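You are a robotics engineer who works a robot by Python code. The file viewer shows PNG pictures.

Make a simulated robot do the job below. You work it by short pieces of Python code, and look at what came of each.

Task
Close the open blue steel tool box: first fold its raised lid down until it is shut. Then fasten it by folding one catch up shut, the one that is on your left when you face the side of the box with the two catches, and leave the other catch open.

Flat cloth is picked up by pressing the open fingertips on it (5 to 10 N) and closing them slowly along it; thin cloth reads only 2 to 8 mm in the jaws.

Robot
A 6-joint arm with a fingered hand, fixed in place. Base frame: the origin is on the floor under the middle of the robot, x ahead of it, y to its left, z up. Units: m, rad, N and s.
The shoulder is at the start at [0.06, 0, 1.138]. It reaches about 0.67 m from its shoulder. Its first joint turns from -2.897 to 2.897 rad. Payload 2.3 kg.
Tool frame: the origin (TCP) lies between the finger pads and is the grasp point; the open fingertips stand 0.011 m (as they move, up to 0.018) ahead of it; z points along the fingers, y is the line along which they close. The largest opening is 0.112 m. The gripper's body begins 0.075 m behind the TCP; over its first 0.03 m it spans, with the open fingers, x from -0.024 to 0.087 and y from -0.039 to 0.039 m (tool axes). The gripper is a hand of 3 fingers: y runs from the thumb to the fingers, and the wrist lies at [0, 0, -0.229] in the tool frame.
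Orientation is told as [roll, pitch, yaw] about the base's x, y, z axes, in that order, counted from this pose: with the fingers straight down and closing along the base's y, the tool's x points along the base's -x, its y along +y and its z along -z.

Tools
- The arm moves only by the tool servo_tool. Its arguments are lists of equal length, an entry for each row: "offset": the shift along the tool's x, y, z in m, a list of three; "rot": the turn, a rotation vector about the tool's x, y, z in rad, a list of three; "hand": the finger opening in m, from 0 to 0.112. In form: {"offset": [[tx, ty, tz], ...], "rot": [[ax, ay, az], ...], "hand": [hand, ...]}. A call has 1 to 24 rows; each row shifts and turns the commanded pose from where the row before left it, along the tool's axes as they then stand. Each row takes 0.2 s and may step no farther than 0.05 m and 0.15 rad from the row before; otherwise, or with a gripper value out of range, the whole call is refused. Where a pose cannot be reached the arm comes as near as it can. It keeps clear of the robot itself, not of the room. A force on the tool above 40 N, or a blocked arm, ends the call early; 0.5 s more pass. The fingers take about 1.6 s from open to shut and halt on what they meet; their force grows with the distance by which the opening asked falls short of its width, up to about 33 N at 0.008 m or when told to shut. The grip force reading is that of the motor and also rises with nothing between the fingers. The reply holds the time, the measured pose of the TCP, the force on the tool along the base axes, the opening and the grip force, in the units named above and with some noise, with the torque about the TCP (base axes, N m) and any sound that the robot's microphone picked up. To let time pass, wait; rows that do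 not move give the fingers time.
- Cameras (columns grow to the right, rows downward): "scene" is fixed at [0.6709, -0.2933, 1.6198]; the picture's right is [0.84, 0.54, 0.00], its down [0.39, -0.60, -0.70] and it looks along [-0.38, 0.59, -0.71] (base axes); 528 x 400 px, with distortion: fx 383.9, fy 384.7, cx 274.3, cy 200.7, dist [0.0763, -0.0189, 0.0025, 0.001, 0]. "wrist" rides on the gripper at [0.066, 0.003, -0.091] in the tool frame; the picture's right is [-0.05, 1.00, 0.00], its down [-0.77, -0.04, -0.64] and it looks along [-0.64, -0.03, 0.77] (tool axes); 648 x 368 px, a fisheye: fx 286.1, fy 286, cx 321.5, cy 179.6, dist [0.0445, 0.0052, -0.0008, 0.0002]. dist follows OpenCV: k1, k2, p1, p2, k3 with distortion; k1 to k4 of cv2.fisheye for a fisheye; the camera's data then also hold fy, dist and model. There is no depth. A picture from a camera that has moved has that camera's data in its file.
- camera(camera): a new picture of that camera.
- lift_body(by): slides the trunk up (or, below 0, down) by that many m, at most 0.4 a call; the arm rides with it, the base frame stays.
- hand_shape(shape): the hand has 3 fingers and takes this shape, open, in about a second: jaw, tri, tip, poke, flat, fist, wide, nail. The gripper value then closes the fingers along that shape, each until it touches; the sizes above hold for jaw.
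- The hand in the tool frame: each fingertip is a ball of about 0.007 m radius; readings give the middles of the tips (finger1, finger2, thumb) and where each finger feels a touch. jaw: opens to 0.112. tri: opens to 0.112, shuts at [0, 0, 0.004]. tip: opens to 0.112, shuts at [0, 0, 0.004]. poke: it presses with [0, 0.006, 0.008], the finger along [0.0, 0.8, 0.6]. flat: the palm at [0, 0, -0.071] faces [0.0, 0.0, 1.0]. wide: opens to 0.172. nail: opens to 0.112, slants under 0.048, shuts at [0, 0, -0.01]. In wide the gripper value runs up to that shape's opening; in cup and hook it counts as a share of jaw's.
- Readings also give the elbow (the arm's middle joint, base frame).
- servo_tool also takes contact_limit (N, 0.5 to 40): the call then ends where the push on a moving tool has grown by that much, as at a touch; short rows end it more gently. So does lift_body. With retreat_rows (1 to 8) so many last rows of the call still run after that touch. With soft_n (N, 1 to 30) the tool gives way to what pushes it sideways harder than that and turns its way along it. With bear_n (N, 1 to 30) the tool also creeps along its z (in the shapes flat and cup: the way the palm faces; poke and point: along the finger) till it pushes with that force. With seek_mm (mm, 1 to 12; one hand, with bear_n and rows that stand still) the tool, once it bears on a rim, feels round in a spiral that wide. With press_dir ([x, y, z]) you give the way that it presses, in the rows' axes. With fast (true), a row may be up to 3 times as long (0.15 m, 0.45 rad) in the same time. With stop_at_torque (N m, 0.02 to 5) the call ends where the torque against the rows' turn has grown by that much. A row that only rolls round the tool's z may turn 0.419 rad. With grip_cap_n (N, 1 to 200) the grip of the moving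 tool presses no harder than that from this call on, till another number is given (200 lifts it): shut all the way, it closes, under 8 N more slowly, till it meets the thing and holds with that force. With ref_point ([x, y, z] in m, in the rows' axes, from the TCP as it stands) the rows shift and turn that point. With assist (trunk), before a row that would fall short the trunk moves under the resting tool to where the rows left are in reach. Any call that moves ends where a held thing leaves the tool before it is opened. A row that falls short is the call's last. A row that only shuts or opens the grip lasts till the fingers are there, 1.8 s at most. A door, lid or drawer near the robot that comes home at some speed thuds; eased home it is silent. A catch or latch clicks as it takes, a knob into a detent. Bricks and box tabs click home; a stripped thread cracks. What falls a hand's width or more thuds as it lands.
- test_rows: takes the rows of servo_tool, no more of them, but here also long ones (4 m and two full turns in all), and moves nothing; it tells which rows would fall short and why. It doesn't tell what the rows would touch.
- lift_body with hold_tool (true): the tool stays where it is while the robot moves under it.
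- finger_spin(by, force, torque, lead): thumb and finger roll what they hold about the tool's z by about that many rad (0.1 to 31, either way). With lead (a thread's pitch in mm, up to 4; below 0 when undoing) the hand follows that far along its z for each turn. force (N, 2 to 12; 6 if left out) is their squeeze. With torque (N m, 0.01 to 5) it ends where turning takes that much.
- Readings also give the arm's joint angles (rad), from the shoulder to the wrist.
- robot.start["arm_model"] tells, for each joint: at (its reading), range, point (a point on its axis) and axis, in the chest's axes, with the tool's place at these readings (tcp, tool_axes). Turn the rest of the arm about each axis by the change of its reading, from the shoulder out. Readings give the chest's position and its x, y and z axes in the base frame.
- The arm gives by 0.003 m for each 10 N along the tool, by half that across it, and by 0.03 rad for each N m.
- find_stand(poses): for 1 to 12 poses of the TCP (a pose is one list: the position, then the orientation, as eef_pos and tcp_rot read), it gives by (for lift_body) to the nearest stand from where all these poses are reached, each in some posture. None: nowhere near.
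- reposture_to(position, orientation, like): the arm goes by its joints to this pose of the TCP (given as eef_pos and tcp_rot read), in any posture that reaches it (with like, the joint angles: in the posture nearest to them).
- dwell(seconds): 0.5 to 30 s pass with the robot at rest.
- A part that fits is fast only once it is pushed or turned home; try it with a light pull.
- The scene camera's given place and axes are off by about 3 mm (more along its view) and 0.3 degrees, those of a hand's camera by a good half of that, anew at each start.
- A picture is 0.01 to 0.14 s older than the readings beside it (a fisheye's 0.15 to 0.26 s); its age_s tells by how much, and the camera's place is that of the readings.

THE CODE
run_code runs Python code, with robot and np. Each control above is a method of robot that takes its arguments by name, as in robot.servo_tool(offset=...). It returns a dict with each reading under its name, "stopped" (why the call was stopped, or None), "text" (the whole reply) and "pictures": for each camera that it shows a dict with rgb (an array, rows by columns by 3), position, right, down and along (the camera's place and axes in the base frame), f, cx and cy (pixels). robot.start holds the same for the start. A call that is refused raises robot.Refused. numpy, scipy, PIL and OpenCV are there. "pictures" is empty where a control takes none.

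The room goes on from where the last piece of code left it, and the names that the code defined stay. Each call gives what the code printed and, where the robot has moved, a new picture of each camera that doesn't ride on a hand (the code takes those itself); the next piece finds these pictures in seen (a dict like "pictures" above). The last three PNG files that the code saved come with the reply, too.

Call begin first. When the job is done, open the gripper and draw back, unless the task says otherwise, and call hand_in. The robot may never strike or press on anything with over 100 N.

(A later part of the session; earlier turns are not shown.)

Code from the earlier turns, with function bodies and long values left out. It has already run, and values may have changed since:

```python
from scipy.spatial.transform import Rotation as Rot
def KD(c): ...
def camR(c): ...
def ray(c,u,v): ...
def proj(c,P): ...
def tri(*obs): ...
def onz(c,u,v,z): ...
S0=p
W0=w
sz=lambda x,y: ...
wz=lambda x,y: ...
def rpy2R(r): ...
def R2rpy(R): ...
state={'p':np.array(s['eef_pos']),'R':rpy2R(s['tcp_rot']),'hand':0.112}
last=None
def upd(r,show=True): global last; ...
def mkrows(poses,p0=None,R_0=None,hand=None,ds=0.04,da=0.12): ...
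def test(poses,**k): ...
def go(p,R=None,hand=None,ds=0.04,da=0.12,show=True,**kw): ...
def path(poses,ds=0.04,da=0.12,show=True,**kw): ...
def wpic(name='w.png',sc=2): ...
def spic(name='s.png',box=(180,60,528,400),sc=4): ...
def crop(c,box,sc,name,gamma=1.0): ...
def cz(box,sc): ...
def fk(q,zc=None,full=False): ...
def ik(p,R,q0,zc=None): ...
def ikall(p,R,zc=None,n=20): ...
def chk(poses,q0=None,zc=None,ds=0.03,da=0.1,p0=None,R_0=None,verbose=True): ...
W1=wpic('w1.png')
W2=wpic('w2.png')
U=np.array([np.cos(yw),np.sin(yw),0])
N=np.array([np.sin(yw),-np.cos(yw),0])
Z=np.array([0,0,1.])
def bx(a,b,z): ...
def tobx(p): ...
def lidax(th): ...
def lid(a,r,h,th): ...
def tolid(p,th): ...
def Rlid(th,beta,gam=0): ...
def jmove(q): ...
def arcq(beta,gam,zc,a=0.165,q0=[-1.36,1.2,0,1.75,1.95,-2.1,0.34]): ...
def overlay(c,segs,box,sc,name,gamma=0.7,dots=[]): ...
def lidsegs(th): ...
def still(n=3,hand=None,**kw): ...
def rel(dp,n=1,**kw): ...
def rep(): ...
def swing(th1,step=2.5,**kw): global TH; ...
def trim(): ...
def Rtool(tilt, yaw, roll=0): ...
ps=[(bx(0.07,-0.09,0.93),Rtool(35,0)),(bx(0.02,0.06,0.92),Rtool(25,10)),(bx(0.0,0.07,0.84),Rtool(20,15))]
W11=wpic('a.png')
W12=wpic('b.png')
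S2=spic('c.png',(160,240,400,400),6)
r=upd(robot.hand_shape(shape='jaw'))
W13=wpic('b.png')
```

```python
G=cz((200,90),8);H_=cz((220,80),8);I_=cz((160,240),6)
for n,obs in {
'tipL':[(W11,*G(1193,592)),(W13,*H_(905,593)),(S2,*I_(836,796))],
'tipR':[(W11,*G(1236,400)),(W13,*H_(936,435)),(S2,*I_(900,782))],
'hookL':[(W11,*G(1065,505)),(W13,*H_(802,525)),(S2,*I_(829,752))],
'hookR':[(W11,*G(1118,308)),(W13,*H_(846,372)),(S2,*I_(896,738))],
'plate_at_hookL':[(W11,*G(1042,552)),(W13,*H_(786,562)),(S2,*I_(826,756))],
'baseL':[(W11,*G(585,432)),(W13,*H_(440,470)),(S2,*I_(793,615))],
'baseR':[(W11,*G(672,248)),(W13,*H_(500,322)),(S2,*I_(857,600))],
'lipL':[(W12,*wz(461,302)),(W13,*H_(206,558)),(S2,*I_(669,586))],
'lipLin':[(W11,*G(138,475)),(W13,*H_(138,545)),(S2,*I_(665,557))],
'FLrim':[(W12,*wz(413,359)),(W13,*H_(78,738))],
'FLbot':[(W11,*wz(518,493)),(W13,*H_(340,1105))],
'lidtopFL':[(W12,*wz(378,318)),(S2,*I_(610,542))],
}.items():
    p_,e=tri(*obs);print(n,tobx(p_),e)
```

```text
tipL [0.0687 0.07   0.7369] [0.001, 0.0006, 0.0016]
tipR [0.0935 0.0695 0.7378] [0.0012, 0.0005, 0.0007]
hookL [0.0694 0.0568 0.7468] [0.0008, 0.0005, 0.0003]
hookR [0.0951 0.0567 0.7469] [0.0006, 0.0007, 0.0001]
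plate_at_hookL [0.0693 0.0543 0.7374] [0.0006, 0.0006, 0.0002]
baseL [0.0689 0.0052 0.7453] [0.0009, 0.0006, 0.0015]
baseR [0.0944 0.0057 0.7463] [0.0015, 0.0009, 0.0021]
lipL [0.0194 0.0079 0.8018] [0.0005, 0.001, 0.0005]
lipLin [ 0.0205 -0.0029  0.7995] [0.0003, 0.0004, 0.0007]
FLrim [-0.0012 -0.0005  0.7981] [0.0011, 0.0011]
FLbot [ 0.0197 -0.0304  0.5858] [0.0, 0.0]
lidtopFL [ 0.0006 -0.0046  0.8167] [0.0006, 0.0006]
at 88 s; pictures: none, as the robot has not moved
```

```python
tot=-(2*np.pi-np.radians(75));n=16
rows=dict(offset=[[0,0,0]]*n,rot=[[0,0,tot/n]]*n,hand=[0.1]*n);state['hand']=0.1
print(robot.test_rows(**rows)['text'])
upd(robot.servo_tool(**rows))
upd(robot.lift_body(by=-0.09,hold_tool=True));print(last['chest position'],tobx(state['p']),last['fingertips'])
print(state['R'],Rtool(25,15,75))
```

```text
every row is in reach
fingertips at the last pose, as now bent (base frame): [[0.492, -0.097, 0.85], [0.474, -0.09, 0.844], [0.48, -0.035, 0.953]]
t 91.5 p [0.4798, -0.0686, 0.9008] rot [-1.114, 0.241, 2.731] F [0.1, 0.0, 0.1] T [-0.02, 0.01, 0.04] w 0.0987 ff 0.0 q [0.665, 1.169, 0.0, 1.114, -1.497, -1.656, -2.042] stop None {}
t 93.4 p [0.4796, -0.0685, 0.9012] rot [-1.114, 0.238, 2.732] F [0.1, -0.6, 0.5] T [-0.01, -0.03, -0.01] w 0.0987 ff 0.1 q [0.665, 0.942, 0.0, 1.136, -1.473, -1.775, -1.801] stop None {}
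[0.0008, -0.0004, 0.9669] [-0.03    0.0893  0.9012] [[0.0097, 0.0568, 0.0045], [-0.0101, 0.0557, 0.004], [0.0007, -0.058, 0.0031]]
[[ 0.8914  0.0184  0.4528]
 [-0.387  -0.4889  0.7818]
 [ 0.2358 -0.8722 -0.4286]] [[ 0.8902  0.0188  0.4552]
 [-0.3906 -0.483   0.7837]
 [ 0.2346 -0.8754 -0.4226]]
at 93 s; pictures: scene
```

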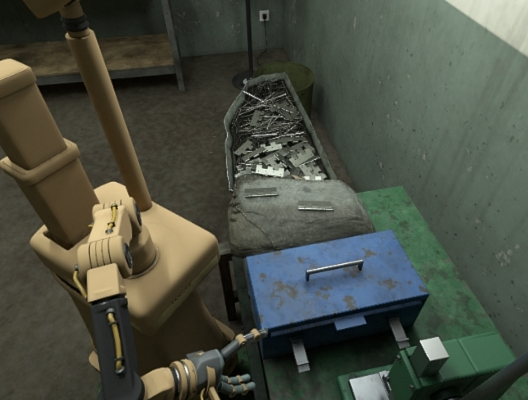

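```python
PB,PZ=0.004,0.752
FM=np.array([0,0.056,0.0042])
def cpose(phi,rho=None,gap=0.0,a=0.084):
    f=np.clip((phi+10)/100,0,1)
    roll=78-28*f;R=Rtool(15+5*f,22+3*f,roll)
    if rho is None: rho=0.05+0.006*f
    ph=np.radians(phi);e=np.cos(ph)*N+np.sin(ph)*Z;t=-np.sin(ph)*N+np.cos(ph)*Z
    c=bx(a,PB,PZ)+rho*e-(0.016+0.01*abs(R[:,0]@t)+gap)*t
    return c-R@FM,R
HM={}
for sx in(-.01,.01):
    for nm,y,z,r_ in [('tip',.056,.004,.0075),('k1',.06,-.015,.009),('k2',.058,-.04,.012),('k3',.03,-.08,.013)]: HM['f%+d'%(sx*100)+nm]=([sx,y,z],r_)
for nm,y,z,r_ in [('tip',.058,.004,.008),('k1',.062,-.015,.01),('k2',.06,-.04,.013),('k3',.03,-.08,.014)]: HM['th'+nm]=([0,-y,z],r_)
for y in np.linspace(-.039,.039,7):
    for z in(-.071,-.09,-.116): HM['palm%.2f%.2f'%(y,z)]=([-.024,y,z],0)
for z in(-.13,-.16,-.2,-.229): HM['wr%.2f'%z]=([0,0,z],.04)
HM['cam']=([.066,0,-.091],.025)
OBS={'box':([-.002,-.2,.67],[.396,0,.823]),'lip':([.018,0,.796],[.377,.009,.805]),'tab':([.16,0,.796],[.235,.028,.805]),'bench':([-.03,-.6,.5],[.6,.45,.677]),'press':([.15,.075,.67],[.45,.26,.725]),'handle':([.127,-.106,.82],[.27,-.092,.865])}
def clear(p,R):
    out=[]
    for k,(v,r_) in HM.items():
        c=tobx(p+R@np.array(v))
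        for o,(lo,hi) in OBS.items():
            out.append((round(float(np.linalg.norm(c-np.clip(c,lo,hi))-r_),3),k,o))
    return sorted(out)[:4]
pre1=cpose(-10,gap=0.014,a=0.02);pre2=cpose(-10,gap=0.014)
pre0=(pre1[0]+0.03*N+0.03*Z-0.02*U,pre1[1])
ps=[pre0,pre1,pre2]+[cpose(f) for f in(-10,10,30,50,70,90)]
for p_,R_ in ps: print(tobx(p_),tobx(p_+R_@(FM+[-.01,0,0])),tobx(p_+R_@(FM+[.01,0,0])),clear(p_,R_))
chk(ps);print(test(ps))
```

```text
[0.005  0.0628 0.7943] [-0.0042  0.0686  0.7383] [0.0042 0.0863 0.7423] [(0.043, 'thtip', 'box'), (0.048, 'thtip', 'lip'), (0.051, 'thk1', 'box'), (0.053, 'f-1k1', 'bench')]
[0.025  0.0328 0.7643] [0.0158 0.0386 0.7083] [0.0242 0.0563 0.7123] [(0.006, 'thtip', 'lip'), (0.007, 'thtip', 'box'), (0.011, 'thk1', 'box'), (0.015, 'thk1', 'lip')]
[0.089  0.0328 0.7643] [0.0798 0.0386 0.7083] [0.0882 0.0563 0.7123] [(0.006, 'thtip', 'lip'), (0.007, 'thtip', 'box'), (0.011, 'thk1', 'box'), (0.015, 'thk1', 'lip')]
[0.089  0.0353 0.7781] [0.0798 0.041  0.7221] [0.0882 0.0587 0.7261] [(0.011, 'thtip', 'box'), (0.019, 'thk1', 'box'), (0.02, 'thtip', 'lip'), (0.026, 'palm-0.03-0.07', 'lip')]
[0.0873 0.0377 0.7962] [0.0796 0.049  0.7409] [0.0884 0.0659 0.7467] [(0.021, 'thtip', 'box'), (0.029, 'thk1', 'box'), (0.034, 'palm-0.01-0.07', 'lip'), (0.035, 'palm-0.03-0.07', 'box')]
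[0.0854 0.0331 0.8142] [0.0793 0.0498 0.7599] [0.0887 0.0657 0.7675] [(0.033, 'thtip', 'box'), (0.037, 'palm-0.01-0.07', 'box'), (0.038, 'palm-0.03-0.07', 'box'), (0.038, 'palm0.00-0.07', 'lip')]
[0.0833 0.0236 0.829 ] [0.0791 0.0454 0.7764] [0.0889 0.0602 0.7856] [(0.034, 'f-1tip', 'lip'), (0.037, 'palm0.00-0.07', 'box'), (0.038, 'f-1tip', 'box'), (0.038, 'palm-0.01-0.07', 'box')]
[0.081  0.0086 0.8415] [0.0789 0.0353 0.7911] [0.0891 0.0488 0.8018] [(0.019, 'f-1tip', 'lip'), (0.027, 'f-1k1', 'lip'), (0.028, 'f-1tip', 'box'), (0.032, 'f+1tip', 'lip')]
[ 0.0785 -0.0111  0.8497] [0.0788 0.02   0.802 ] [0.0892 0.032  0.814 ] [(0.004, 'f-1tip', 'lip'), (0.012, 'f-1k1', 'lip'), (0.013, 'f-1tip', 'box'), (0.017, 'f+1tip', 'lip')]
[ 0.486 -0.025  0.794] q [ 0.59  1.4   0.    0.92 -1.3  -1.85 -1.96] err 0.0000 maxstep 0.14
[0.479 0.01  0.764] q [ 0.52  1.4   0.    1.09 -1.3  -1.72 -2.18] err 0.0000 maxstep 0.12
[0.524 0.056 0.764] q [ 0.37  1.52  0.    0.82 -1.25 -1.63 -2.04] err 0.0000 maxstep 0.12
[0.526 0.054 0.778] q [ 0.37  1.47  0.    0.86 -1.25 -1.64 -2.03] err 0.0000 maxstep 0.05
[0.526 0.051 0.796] q [ 0.38  1.4   0.    0.9  -1.28 -1.64 -2.09] err 0.0000 maxstep 0.04
[0.522 0.053 0.814] q [ 0.37  1.3   0.    1.   -1.3  -1.63 -2.19] err 0.0000 maxstep 0.05
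[0.514 0.058 0.829] q [ 0.36  1.2   0.    1.12 -1.32 -1.61 -2.32] err 0.0000 maxstep 0.07
[0.501 0.067 0.842] q [ 0.35  1.09  0.    1.27 -1.33 -1.58 -2.47] err 0.0000 maxstep 0.08
[0.486 0.079 0.85 ] q [ 0.33  0.99  0.    1.43 -1.34 -1.54 -2.63] err 0.0000 maxstep 0.09
every row is in reach
fingertips at the last pose, as now bent (base frame): [[0.524, 0.056, 0.814], [0.508, 0.057, 0.803], [0.457, 0.109, 0.891]]
at 93 s; pictures: scene
```

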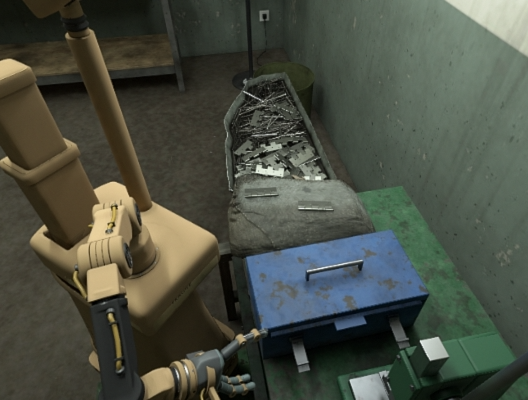

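```python
go(*pre0,ds=0.025,da=0.08)
go(pre1[0]+0.015*N,pre1[1],ds=0.01,contact_limit=4)
robot.dwell(seconds=0.5);W14=wpic('a.png')
if not last['stopped']:
    go(pre2[0]+0.015*N,pre2[1],ds=0.01,contact_limit=4)
robot.dwell(seconds=0.5);W15=wpic('b.png')
print(tobx(state['p']))
S3=spic('c.png',(160,240,400,400),6)
```

```text
t 95.0 p [0.4864, -0.0253, 0.7941] rot [-1.307, 0.201, 2.79] F [0.3, 0.0, 0.4] T [0.01, 0.0, -0.05] w 0.0987 ff 0.0 q [0.595, 1.428, 0.0, 0.867, -1.293, -1.868, -1.927] stop None {}
t 97.0 p [0.4897, -0.0003, 0.7646] rot [-1.307, 0.203, 2.79] F [0.2, -0.3, -0.4] T [0.04, 0.04, 0.01] w 0.0987 ff 0.0 q [0.538, 1.494, 0.0, 0.881, -1.292, -1.78, -2.035] stop None {}
t 100.4 p [0.533, 0.0448, 0.7631] rot [-1.3, 0.21, 2.795] F [0.0, 0.1, 0.3] T [0.02, 0.02, 0.01] w 0.0987 ff 0.1 q [0.387, 1.676, 0.0, 0.464, -1.271, -1.7, -1.819] stop None {}
[0.0877 0.0467 0.7631]
at 101 s; pictures: scene, a.png, b.png, c.png
```

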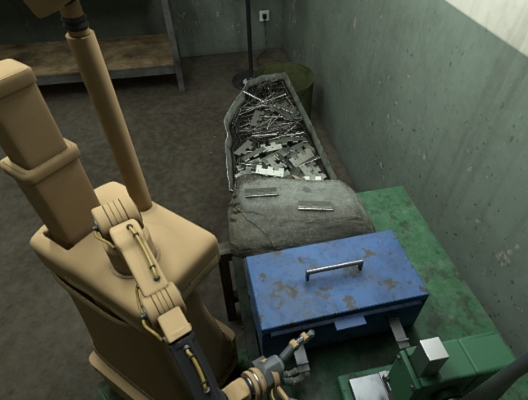

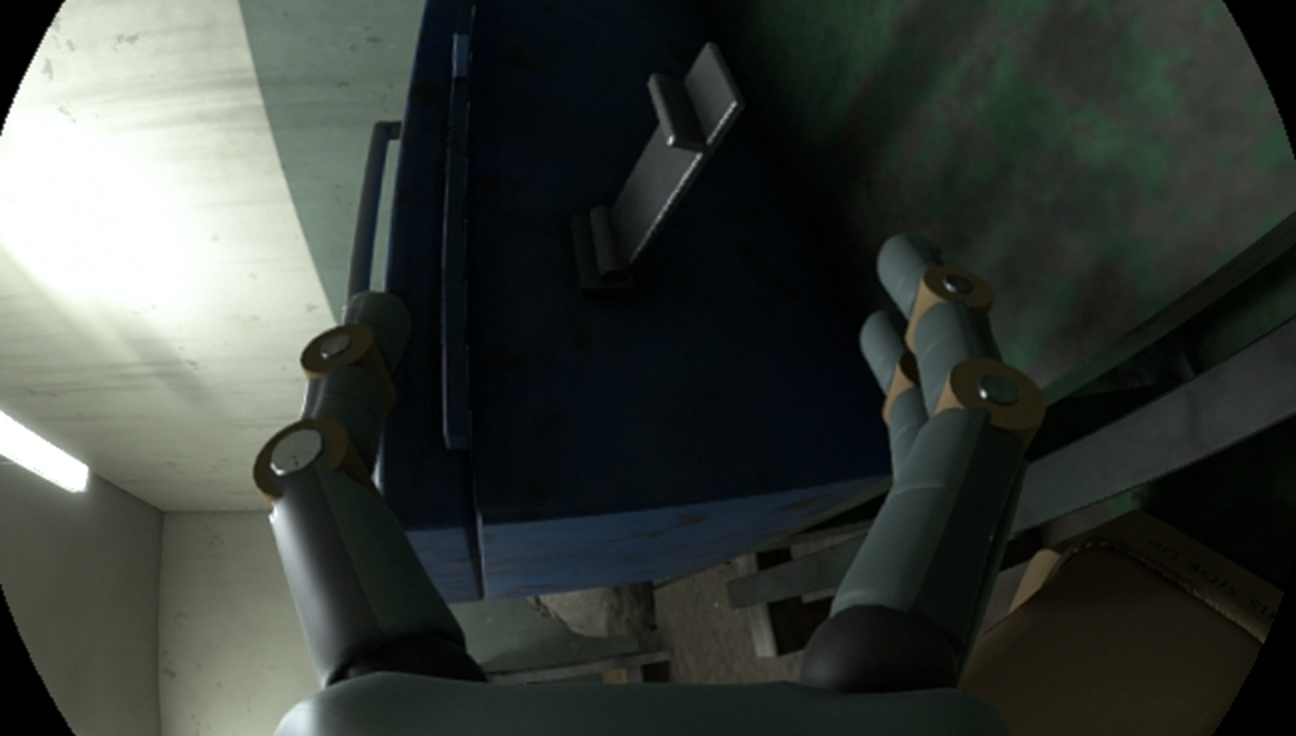

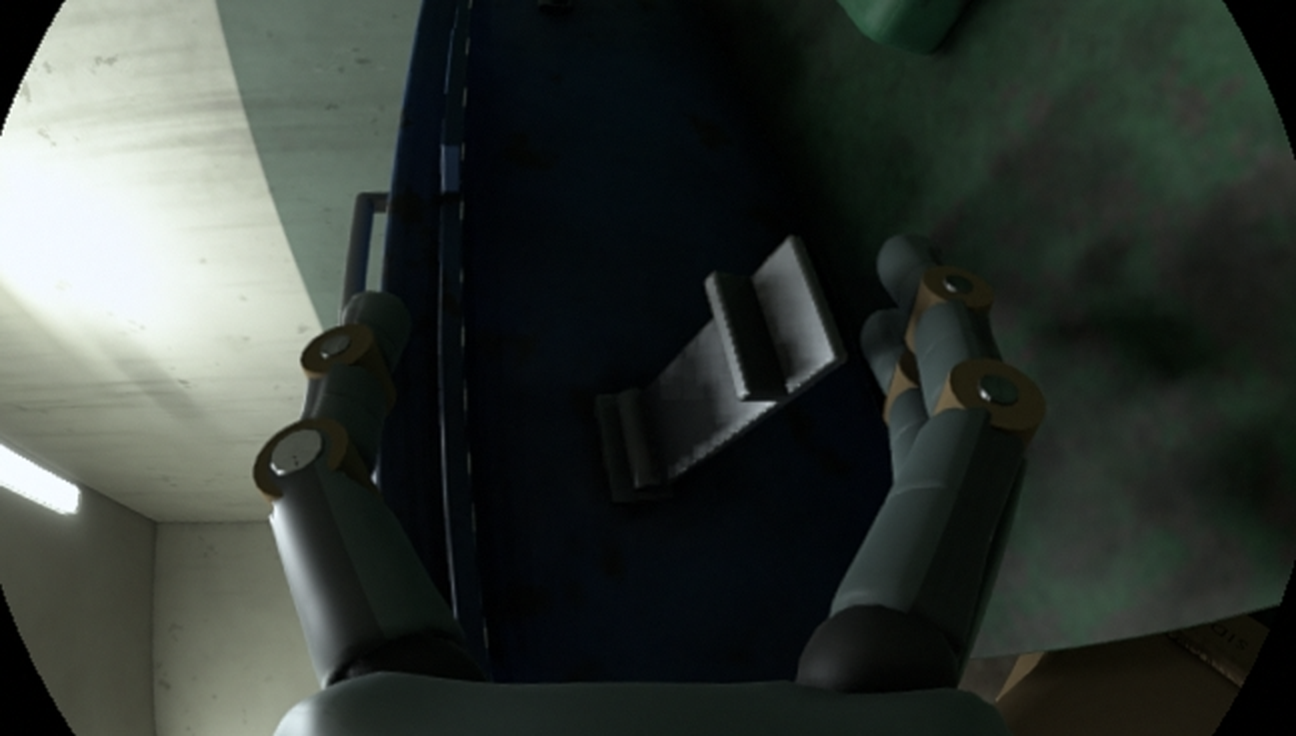

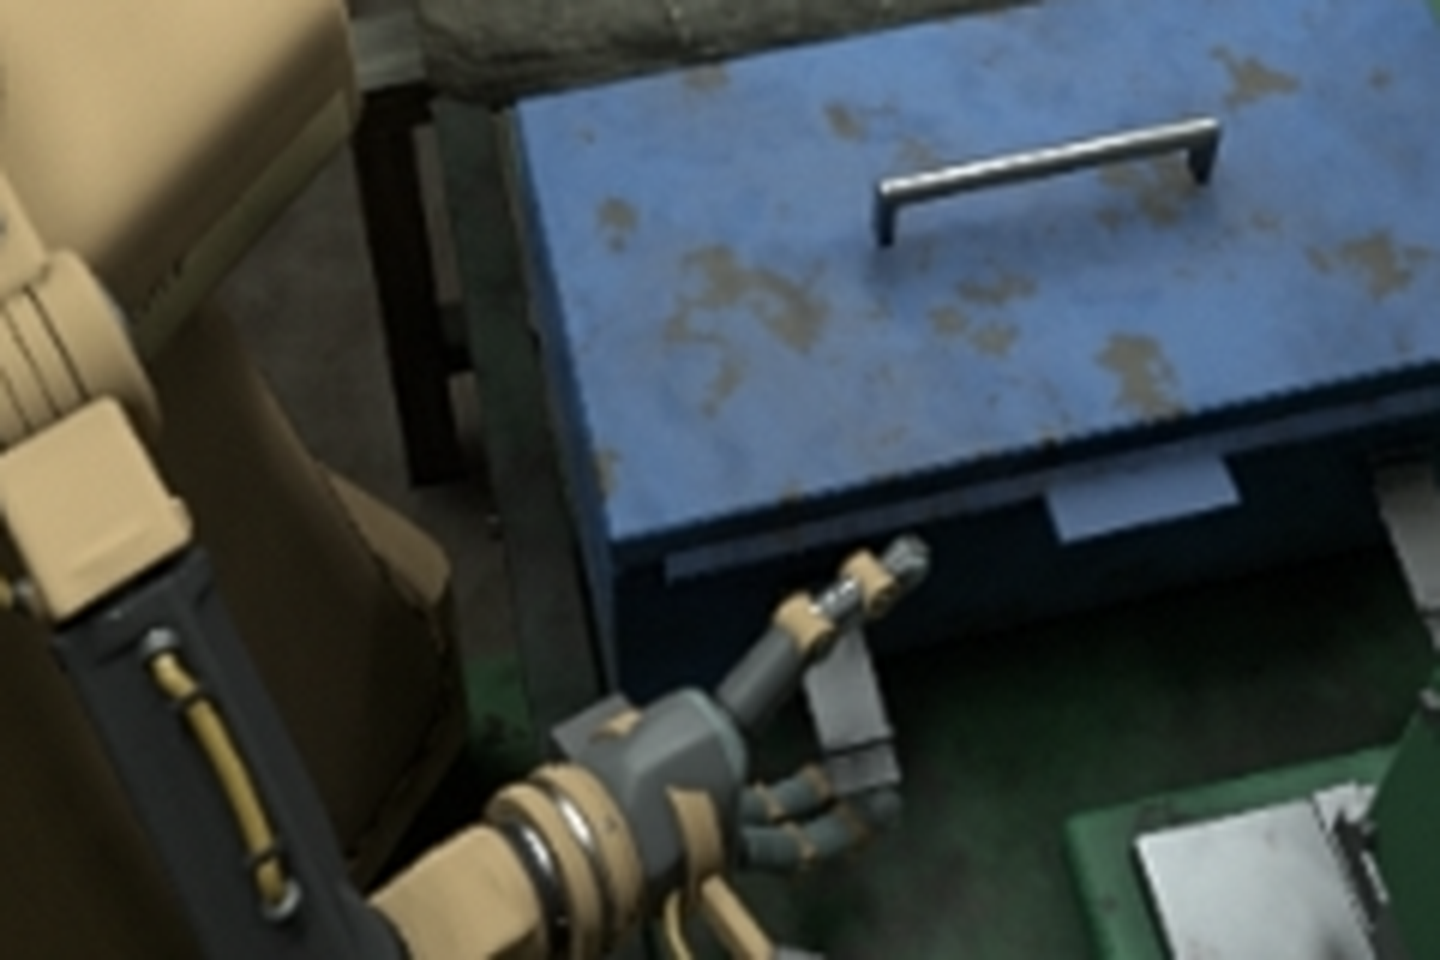

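```python
for n,obs in {
'pivotL':[(W14,*wz(611,274)),(W15,*wz(647,486)),(W11,*G(560,395))],
'pivotR':[(W14,*wz(600,209)),(W15,*wz(630,393)),(W11,*G(635,215))],
'tipL':[(W14,*wz(738,103)),(W15,*wz(840,358)),(W11,*G(1193,592))],
'tipR':[(W14,*wz(709,42)),(W15,*wz(792,236)),(W11,*G(1236,400))],
'hookL':[(W14,*wz(668,141)),(W15,*wz(743,396)),(W11,*G(1065,505))],
'baseL':[(W14,*wz(630,259)),(W15,*wz(670,472)),(W11,*G(585,432))],
'lipL':[(W14,*wz(448,436)),(W12,*wz(461,302)),(W13,*H_(206,558))],
'FLrim':[(W14,*wz(484,524)),(W12,*wz(413,359))],
}.items():
    p_,e=tri(*obs);print(n,tobx(p_),e)
for f in last['fingertips']: print(tobx(state['p']+state['R']@np.array(f)))
crop(W15,(260,90,480,270),6,'a.png',0.5)
```

```text
pivotL [0.0654 0.0077 0.7575] [0.0012, 0.0009, 0.0009]
pivotR [0.0908 0.0072 0.7572] [0.0015, 0.0008, 0.0014]
tipL [0.066  0.0719 0.7424] [0.0011, 0.0008, 0.0012]
tipR [0.0905 0.0719 0.7428] [0.001, 0.0008, 0.0013]
hookL [0.0656 0.0594 0.7546] [0.0015, 0.0012, 0.0016]
baseL [0.0677 0.0095 0.7513] [0.0024, 0.0008, 0.0027]
lipL [0.0173 0.0101 0.8062] [0.0005, 0.0009, 0.0011]
FLrim [-0.0014  0.0007  0.7996] [0.0006, 0.0006]
[0.087  0.0704 0.7104]
[0.0784 0.0528 0.7075]
[0.0999 0.029  0.8171]
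at 101 s; pictures: a.png
```

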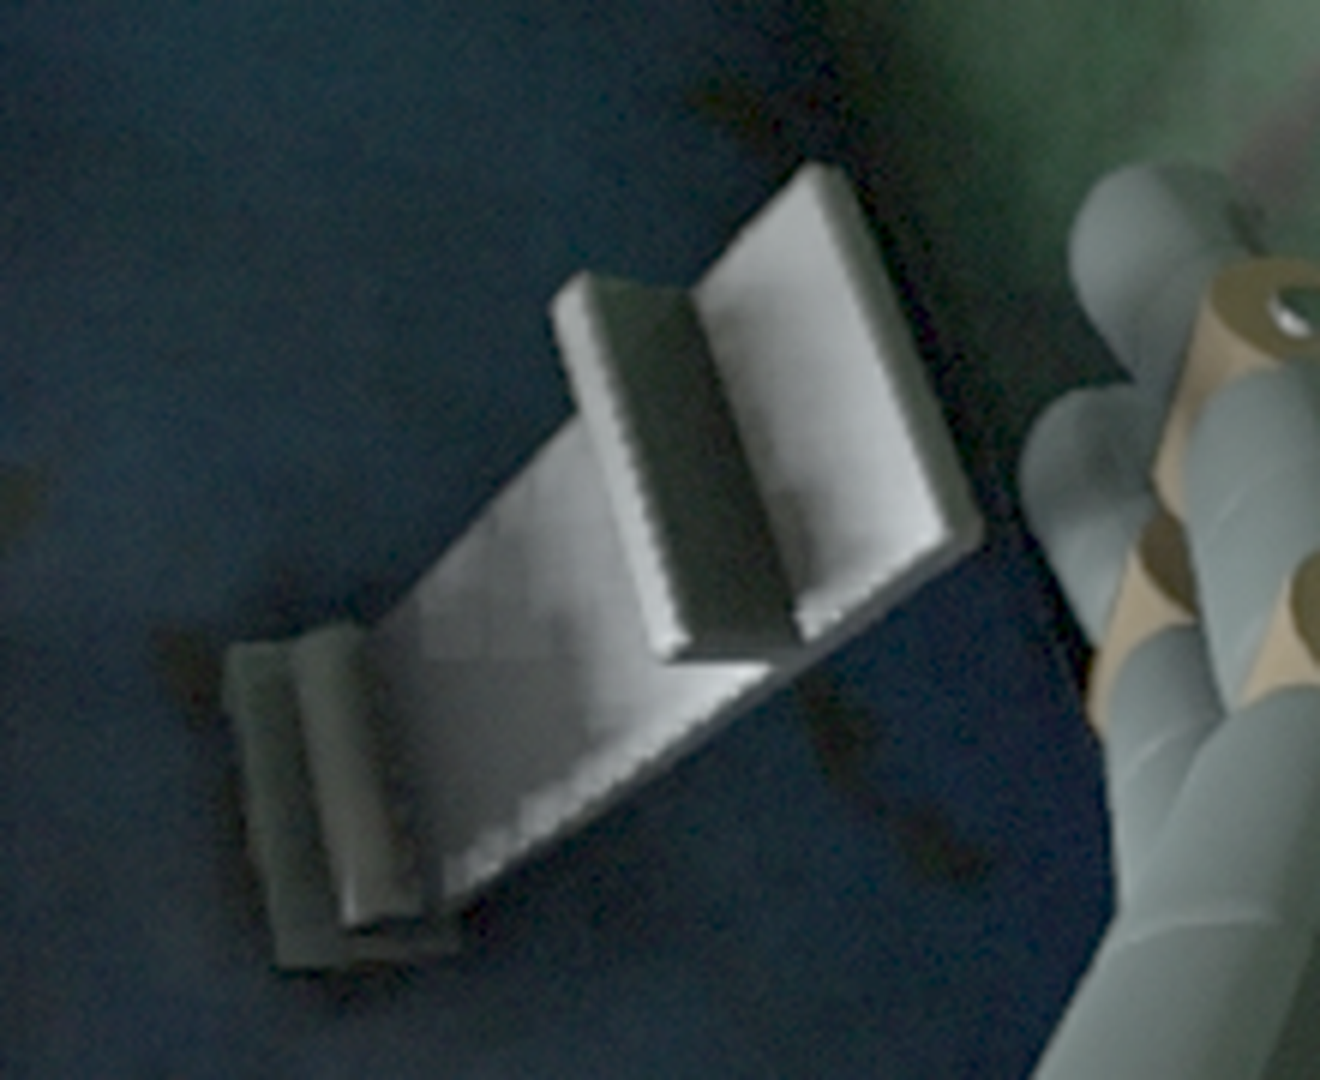

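```python
PB,PZ=0.007,0.756
def cp(phi,gap=0.0):
    f=np.clip((phi+10)/100,0,1)
    return cpose(phi,rho=0.048+0.007*f,gap=gap-0.0015,a=0.080+0.003*f)
def rep2():
    F=np.array(last.get('mean force',last['ft_force']))
    print('F(u,n,z)',np.round([F@U,F@N,F[2]],1),'tips',[tobx(state['p']+state['R']@np.array(f)) for f in last['fingertips'][:2]],'touch',last.get('touch'),'stop',last['stopped'],[l for l in last['text'].split('\n') if 'sound' in l or 'click' in l or 'hear' in l])
path([cp(-10,0.01),cp(-10,0.002)],ds=0.006,contact_limit=5,show=False);rep2()
for a0,a1 in[(-10,15),(15,40),(40,60)]:
    if last['stopped']:break
    path([cp(f) for f in np.linspace(a0,a1,6)],contact_limit=8,show=False);rep2()
    robot.servo_tool(offset=[[0,0,0]]*3,rot=[[0,0,0]]*3,hand=[0.1]*3)
    upd(robot.dwell(seconds=0.5),False);rep2()
W16=wpic(None);crop(W16,(120,0,560,368),3,'a.png',0.55)
S3=spic('c.png',(160,240,400,400),6)
```

```text
F(u,n,z) [-0.6 -0.8 -1. ] tips [array([0.0855, 0.0602, 0.7299]), array([0.077 , 0.0426, 0.7271])] touch [[0.0132, 0.0496, -0.0194], None, None] stop None []
F(u,n,z) [-0.3 -0.3 -0.6] tips [array([0.0858, 0.0663, 0.7564]), array([0.0765, 0.0495, 0.7515])] touch [[0.0096, 0.049, -0.02], None, None] stop None []
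F(u,n,z) [-0.3 -0.2  0.1] tips [array([0.0857, 0.0663, 0.7561]), array([0.0764, 0.0496, 0.7515])] touch [[0.0102, 0.0481, -0.0209], None, None] stop None []
F(u,n,z) [ 0.4 -0.1  0.3] tips [array([0.0866, 0.065 , 0.7808]), array([0.0758, 0.0502, 0.7729])] touch [None, [-0.0116, 0.0508, 0.0011], None] stop None []
F(u,n,z) [ 0.1 -0.1  0.1] tips [array([0.0866, 0.0654, 0.7804]), array([0.0759, 0.0506, 0.7726])] touch None stop None []
F(u,n,z) [-0.5  0.8 -0.5] tips [array([0.088 , 0.0552, 0.7955]), array([0.0769, 0.0418, 0.7859])] touch [None, [-0.0122, 0.0511, 0.0054], None] stop None []
F(u,n,z) [-0.1  0.4 -0.4] tips [array([0.0856, 0.0549, 0.796 ]), array([0.0753, 0.0413, 0.7859])] touch [None, [-0.012, 0.0513, 0.0056], None] stop None []
at 111 s; pictures: scene, a.png, c.png
```

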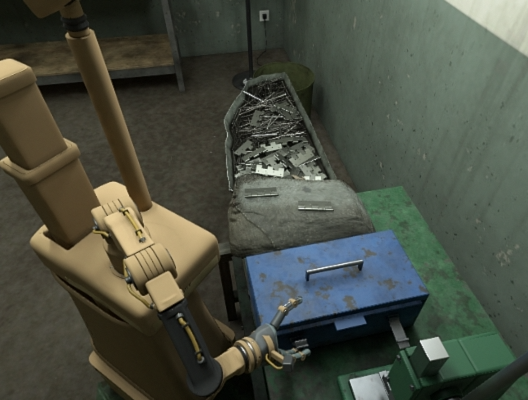

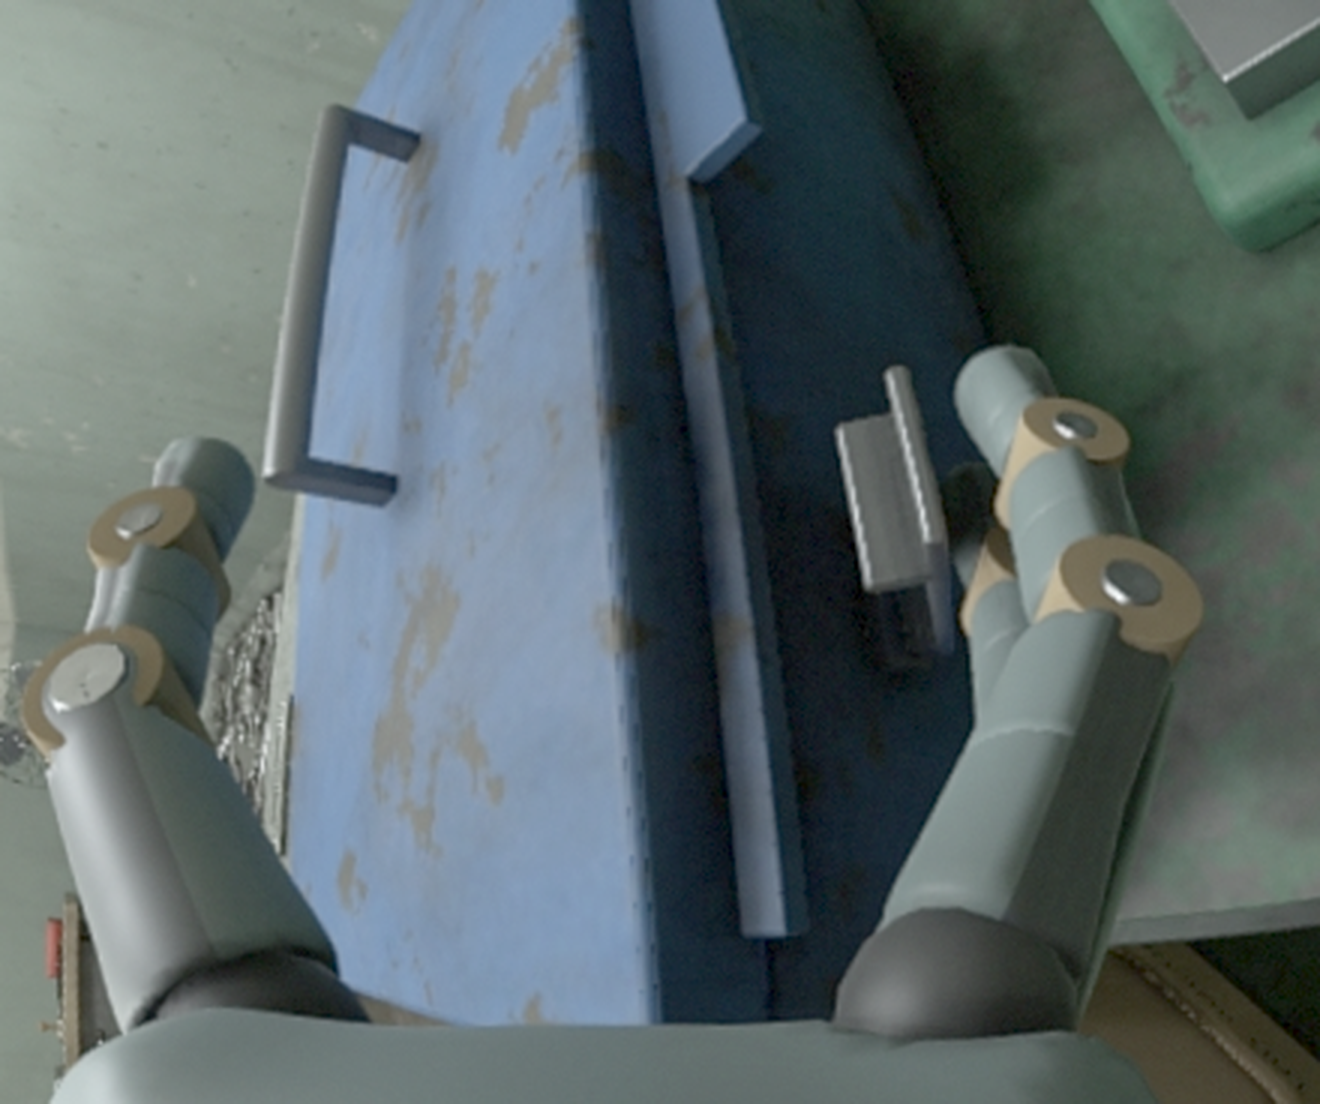

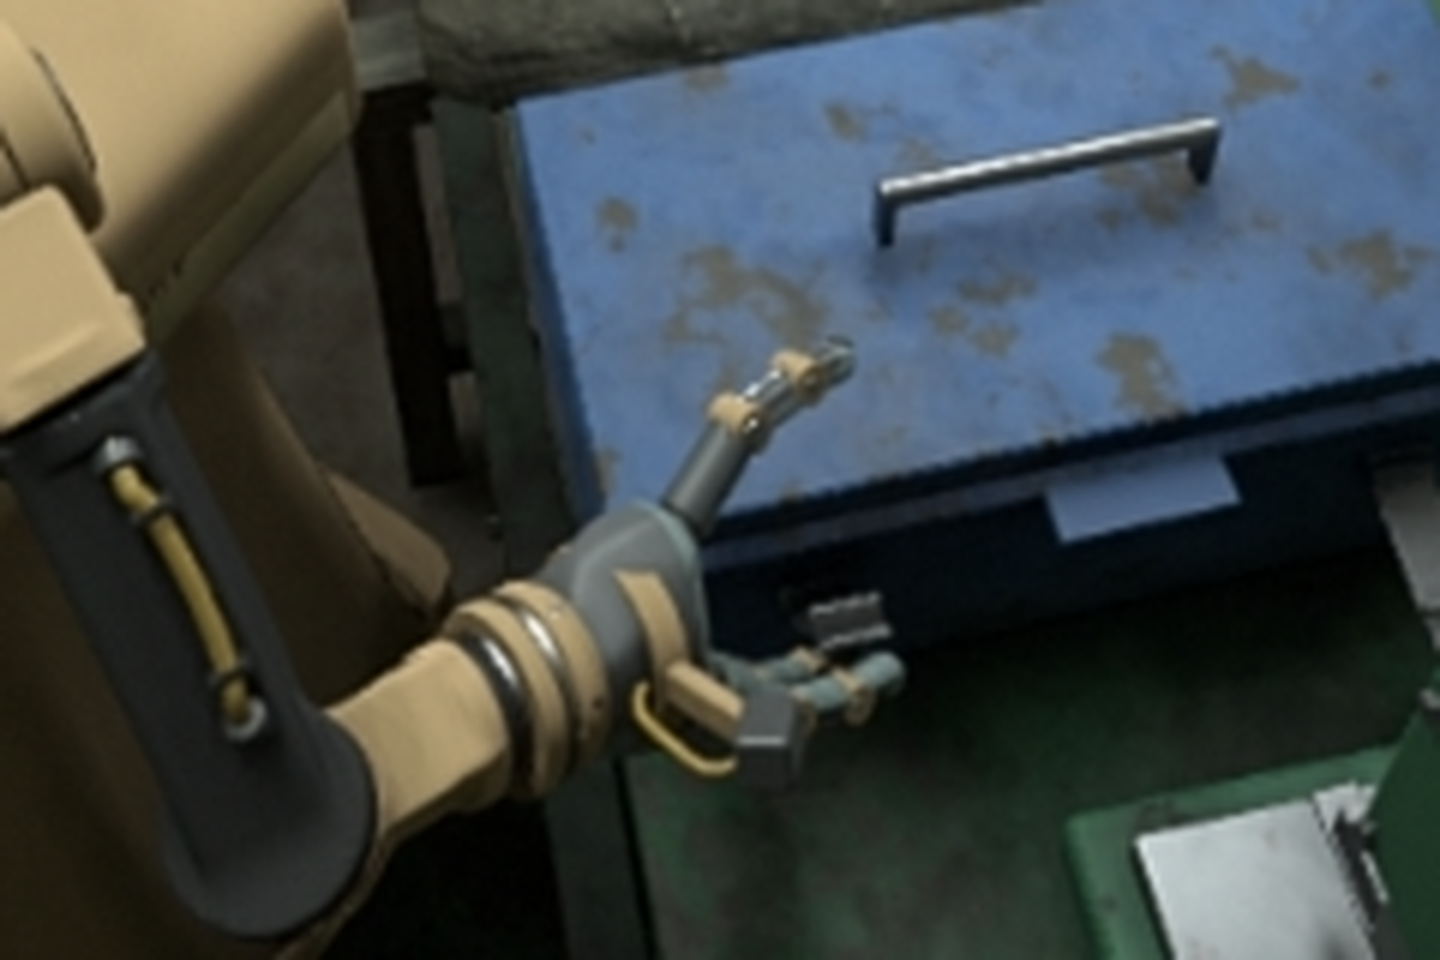

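```python
for a0,a1 in[(60,72),(72,78),(78,82),(82,86),(86,89)]:
    r=path([cp(f) for f in np.linspace(a0,a1,4)[1:]],contact_limit=12,show=False);rep2();t1=r['text']
    st=r['stopped']
    r=upd(robot.dwell(seconds=0.6),False);print(a1,end=' ');rep2()
    if st or np.array(r['mean force'])@N>8:break
print(t1)
W16=wpic(None);crop(W16,(120,0,560,368),3,'a.png',0.55)
S3=spic('c.png',(160,240,400,400),6)
```

```text
F(u,n,z) [-0.6  0.4  0.3] tips [array([0.0889, 0.048 , 0.8055]), array([0.0783, 0.0354, 0.7945])] touch None stop None []
72 F(u,n,z) [-0.3  0.1 -0.2] tips [array([0.0887, 0.048 , 0.8053]), array([0.0785, 0.0351, 0.7951])] touch [None, [-0.012, 0.0523, 0.0052], None] stop None []
F(u,n,z) [ 0.6 -0.4  1.2] tips [array([0.0876, 0.0466, 0.8106]), array([0.0772, 0.0343, 0.7998])] touch None stop None []
78 F(u,n,z) [ 0.2  0.  -0.4] tips [array([0.0878, 0.047 , 0.8103]), array([0.0773, 0.0346, 0.7996])] touch None stop None []
F(u,n,z) [ 0.1  0.6 -0.1] tips [array([0.0892, 0.0395, 0.811 ]), array([0.0787, 0.0273, 0.8001])] touch None stop None ['heard: click']
82 F(u,n,z) [0.2 0.1 0.2] tips [array([0.0893, 0.0399, 0.8109]), array([0.0789, 0.0278, 0.7999])] touch None stop None []
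F(u,n,z) [ 0.1 -0.2 -0.4] tips [array([0.0874, 0.0362, 0.8144]), array([0.077 , 0.0242, 0.8033])] touch None stop None []
86 F(u,n,z) [-0.2 -0.1  0.2] tips [array([0.0874, 0.0362, 0.8143]), array([0.077 , 0.0242, 0.8032])] touch None stop None []
F(u,n,z) [ 0.7 -0.9  0.5] tips [array([0.0878, 0.0356, 0.8164]), array([0.0772, 0.0241, 0.8049])] touch None stop None []
89 F(u,n,z) [ 0.3 -0.1  0.2] tips [array([0.0879, 0.0354, 0.8161]), array([0.0773, 0.0239, 0.8047])] touch None stop None []
t: 118.6
eef_pos: [0.487, 0.076, 0.8532]
tcp_rot: [-1.121, 0.648, 3.071]
ft_force: [-0.1, 1.1, 0.5]
wrist_torque: [-0.01, -0.01, 0.0]
width: 0.1003
finger_force: 0.0
shape: jaw
fingertips: [[0.0095, 0.057, 0.0047], [-0.0099, 0.0569, 0.0042], [0.0007, -0.058, 0.0031]]
joint angles: [0.344, 0.998, 0.0, 1.389, -1.353, -1.56, -2.594]
elbow: [0.2582, -0.0711, 1.0657]
joints allow a turn about the tool's z of: [5.585, -0.349]
trunk travel left (down, up): [-0.318, 0.272]
chest position: [0.001, -0.0, 0.9669]
chest axes: [[1.0, 0.0, 0.0001], [0.0, 1.0, -0.0008], [-0.0001, 0.0008, 1.0]]
at 119 s; pictures: scene, a.png, c.png
```

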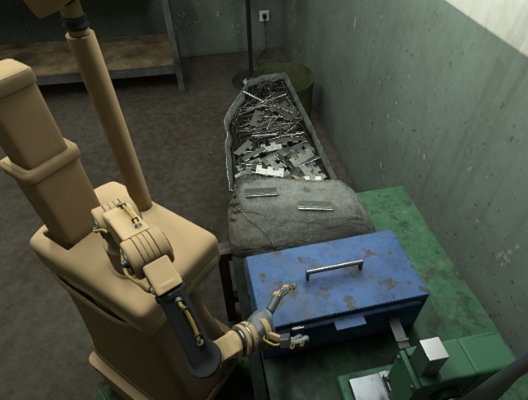

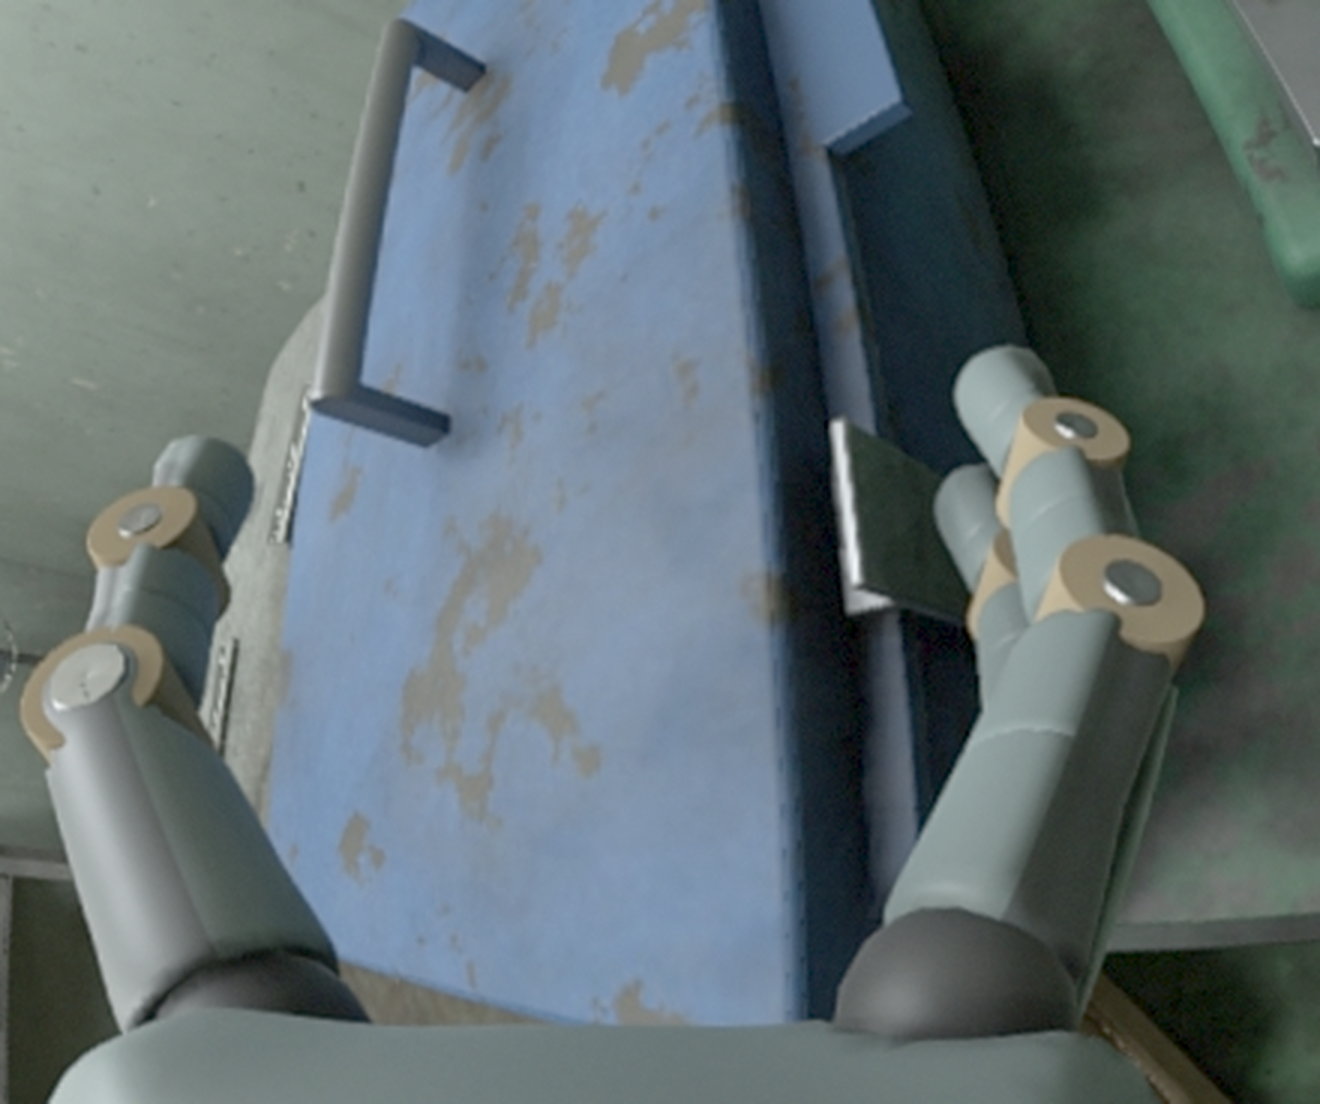

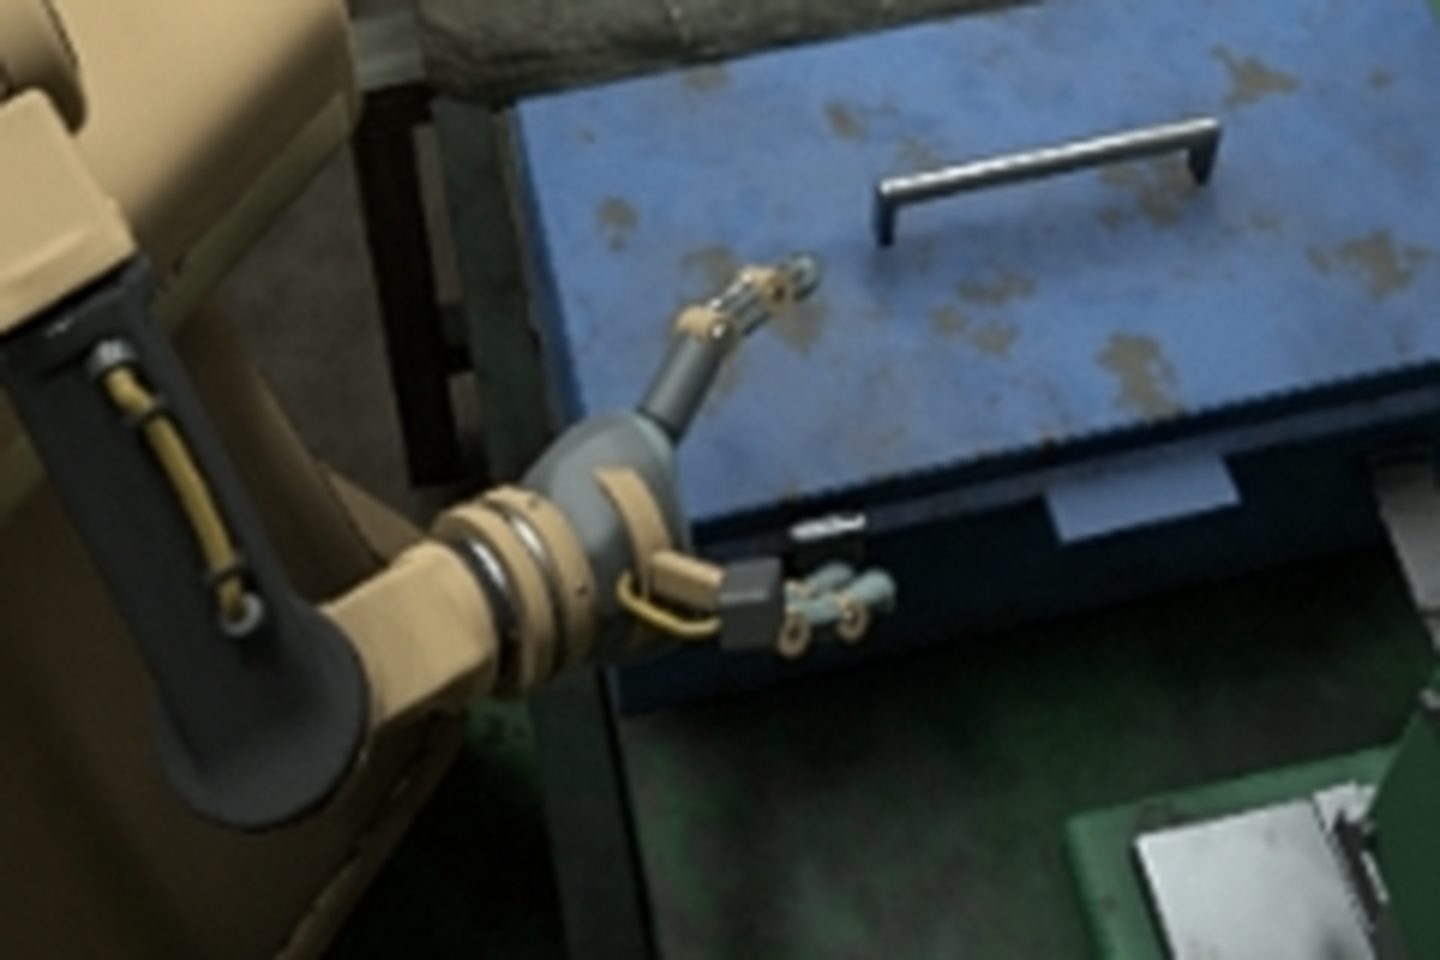

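```python
for i in range(6):
    rel(-0.0015*N,2,contact_limit=4);rep2()
    F=np.array(last.get('mean force',last['ft_force']))
    if last['stopped'] or F@N>3:break
W17=wpic(None);crop(W17,(300,80,500,260),6,'a.png',0.55)
rel(0.04*N+0.01*Z,4);rep2()
robot.dwell(seconds=0.5)
W18=wpic(None);crop(W18,(120,0,560,368),3,'b.png',0.55)
```

```text
F(u,n,z) [ 0.4 -0.1  0. ] tips [array([0.087 , 0.0348, 0.8157]), array([0.0764, 0.0233, 0.8043])] touch None stop None []
F(u,n,z) [ 0.1 -0.3 -0. ] tips [array([0.0881, 0.0335, 0.815 ]), array([0.0775, 0.022 , 0.8036])] touch None stop None []
F(u,n,z) [0.1 0.1 0.1] tips [array([0.0873, 0.0307, 0.8149]), array([0.0767, 0.0192, 0.8035])] touch None stop None []
F(u,n,z) [-0.4  1.4 -0.2] tips [array([0.0884, 0.0296, 0.8159]), array([0.0785, 0.0186, 0.8033])] touch [None, [-0.0132, 0.0547, 0.006], None] stop None []
F(u,n,z) [ 0.7  3.1 -0.2] tips [array([0.0875, 0.0288, 0.8156]), array([0.0777, 0.0178, 0.8029])] touch [None, [-0.0133, 0.0536, 0.0054], None] stop None []
F(u,n,z) [0.3 0.3 0.1] tips [array([0.0868, 0.0685, 0.8248]), array([0.0768, 0.0568, 0.8144])] touch None stop None []
at 128 s; pictures: scene, a.png, b.png
```

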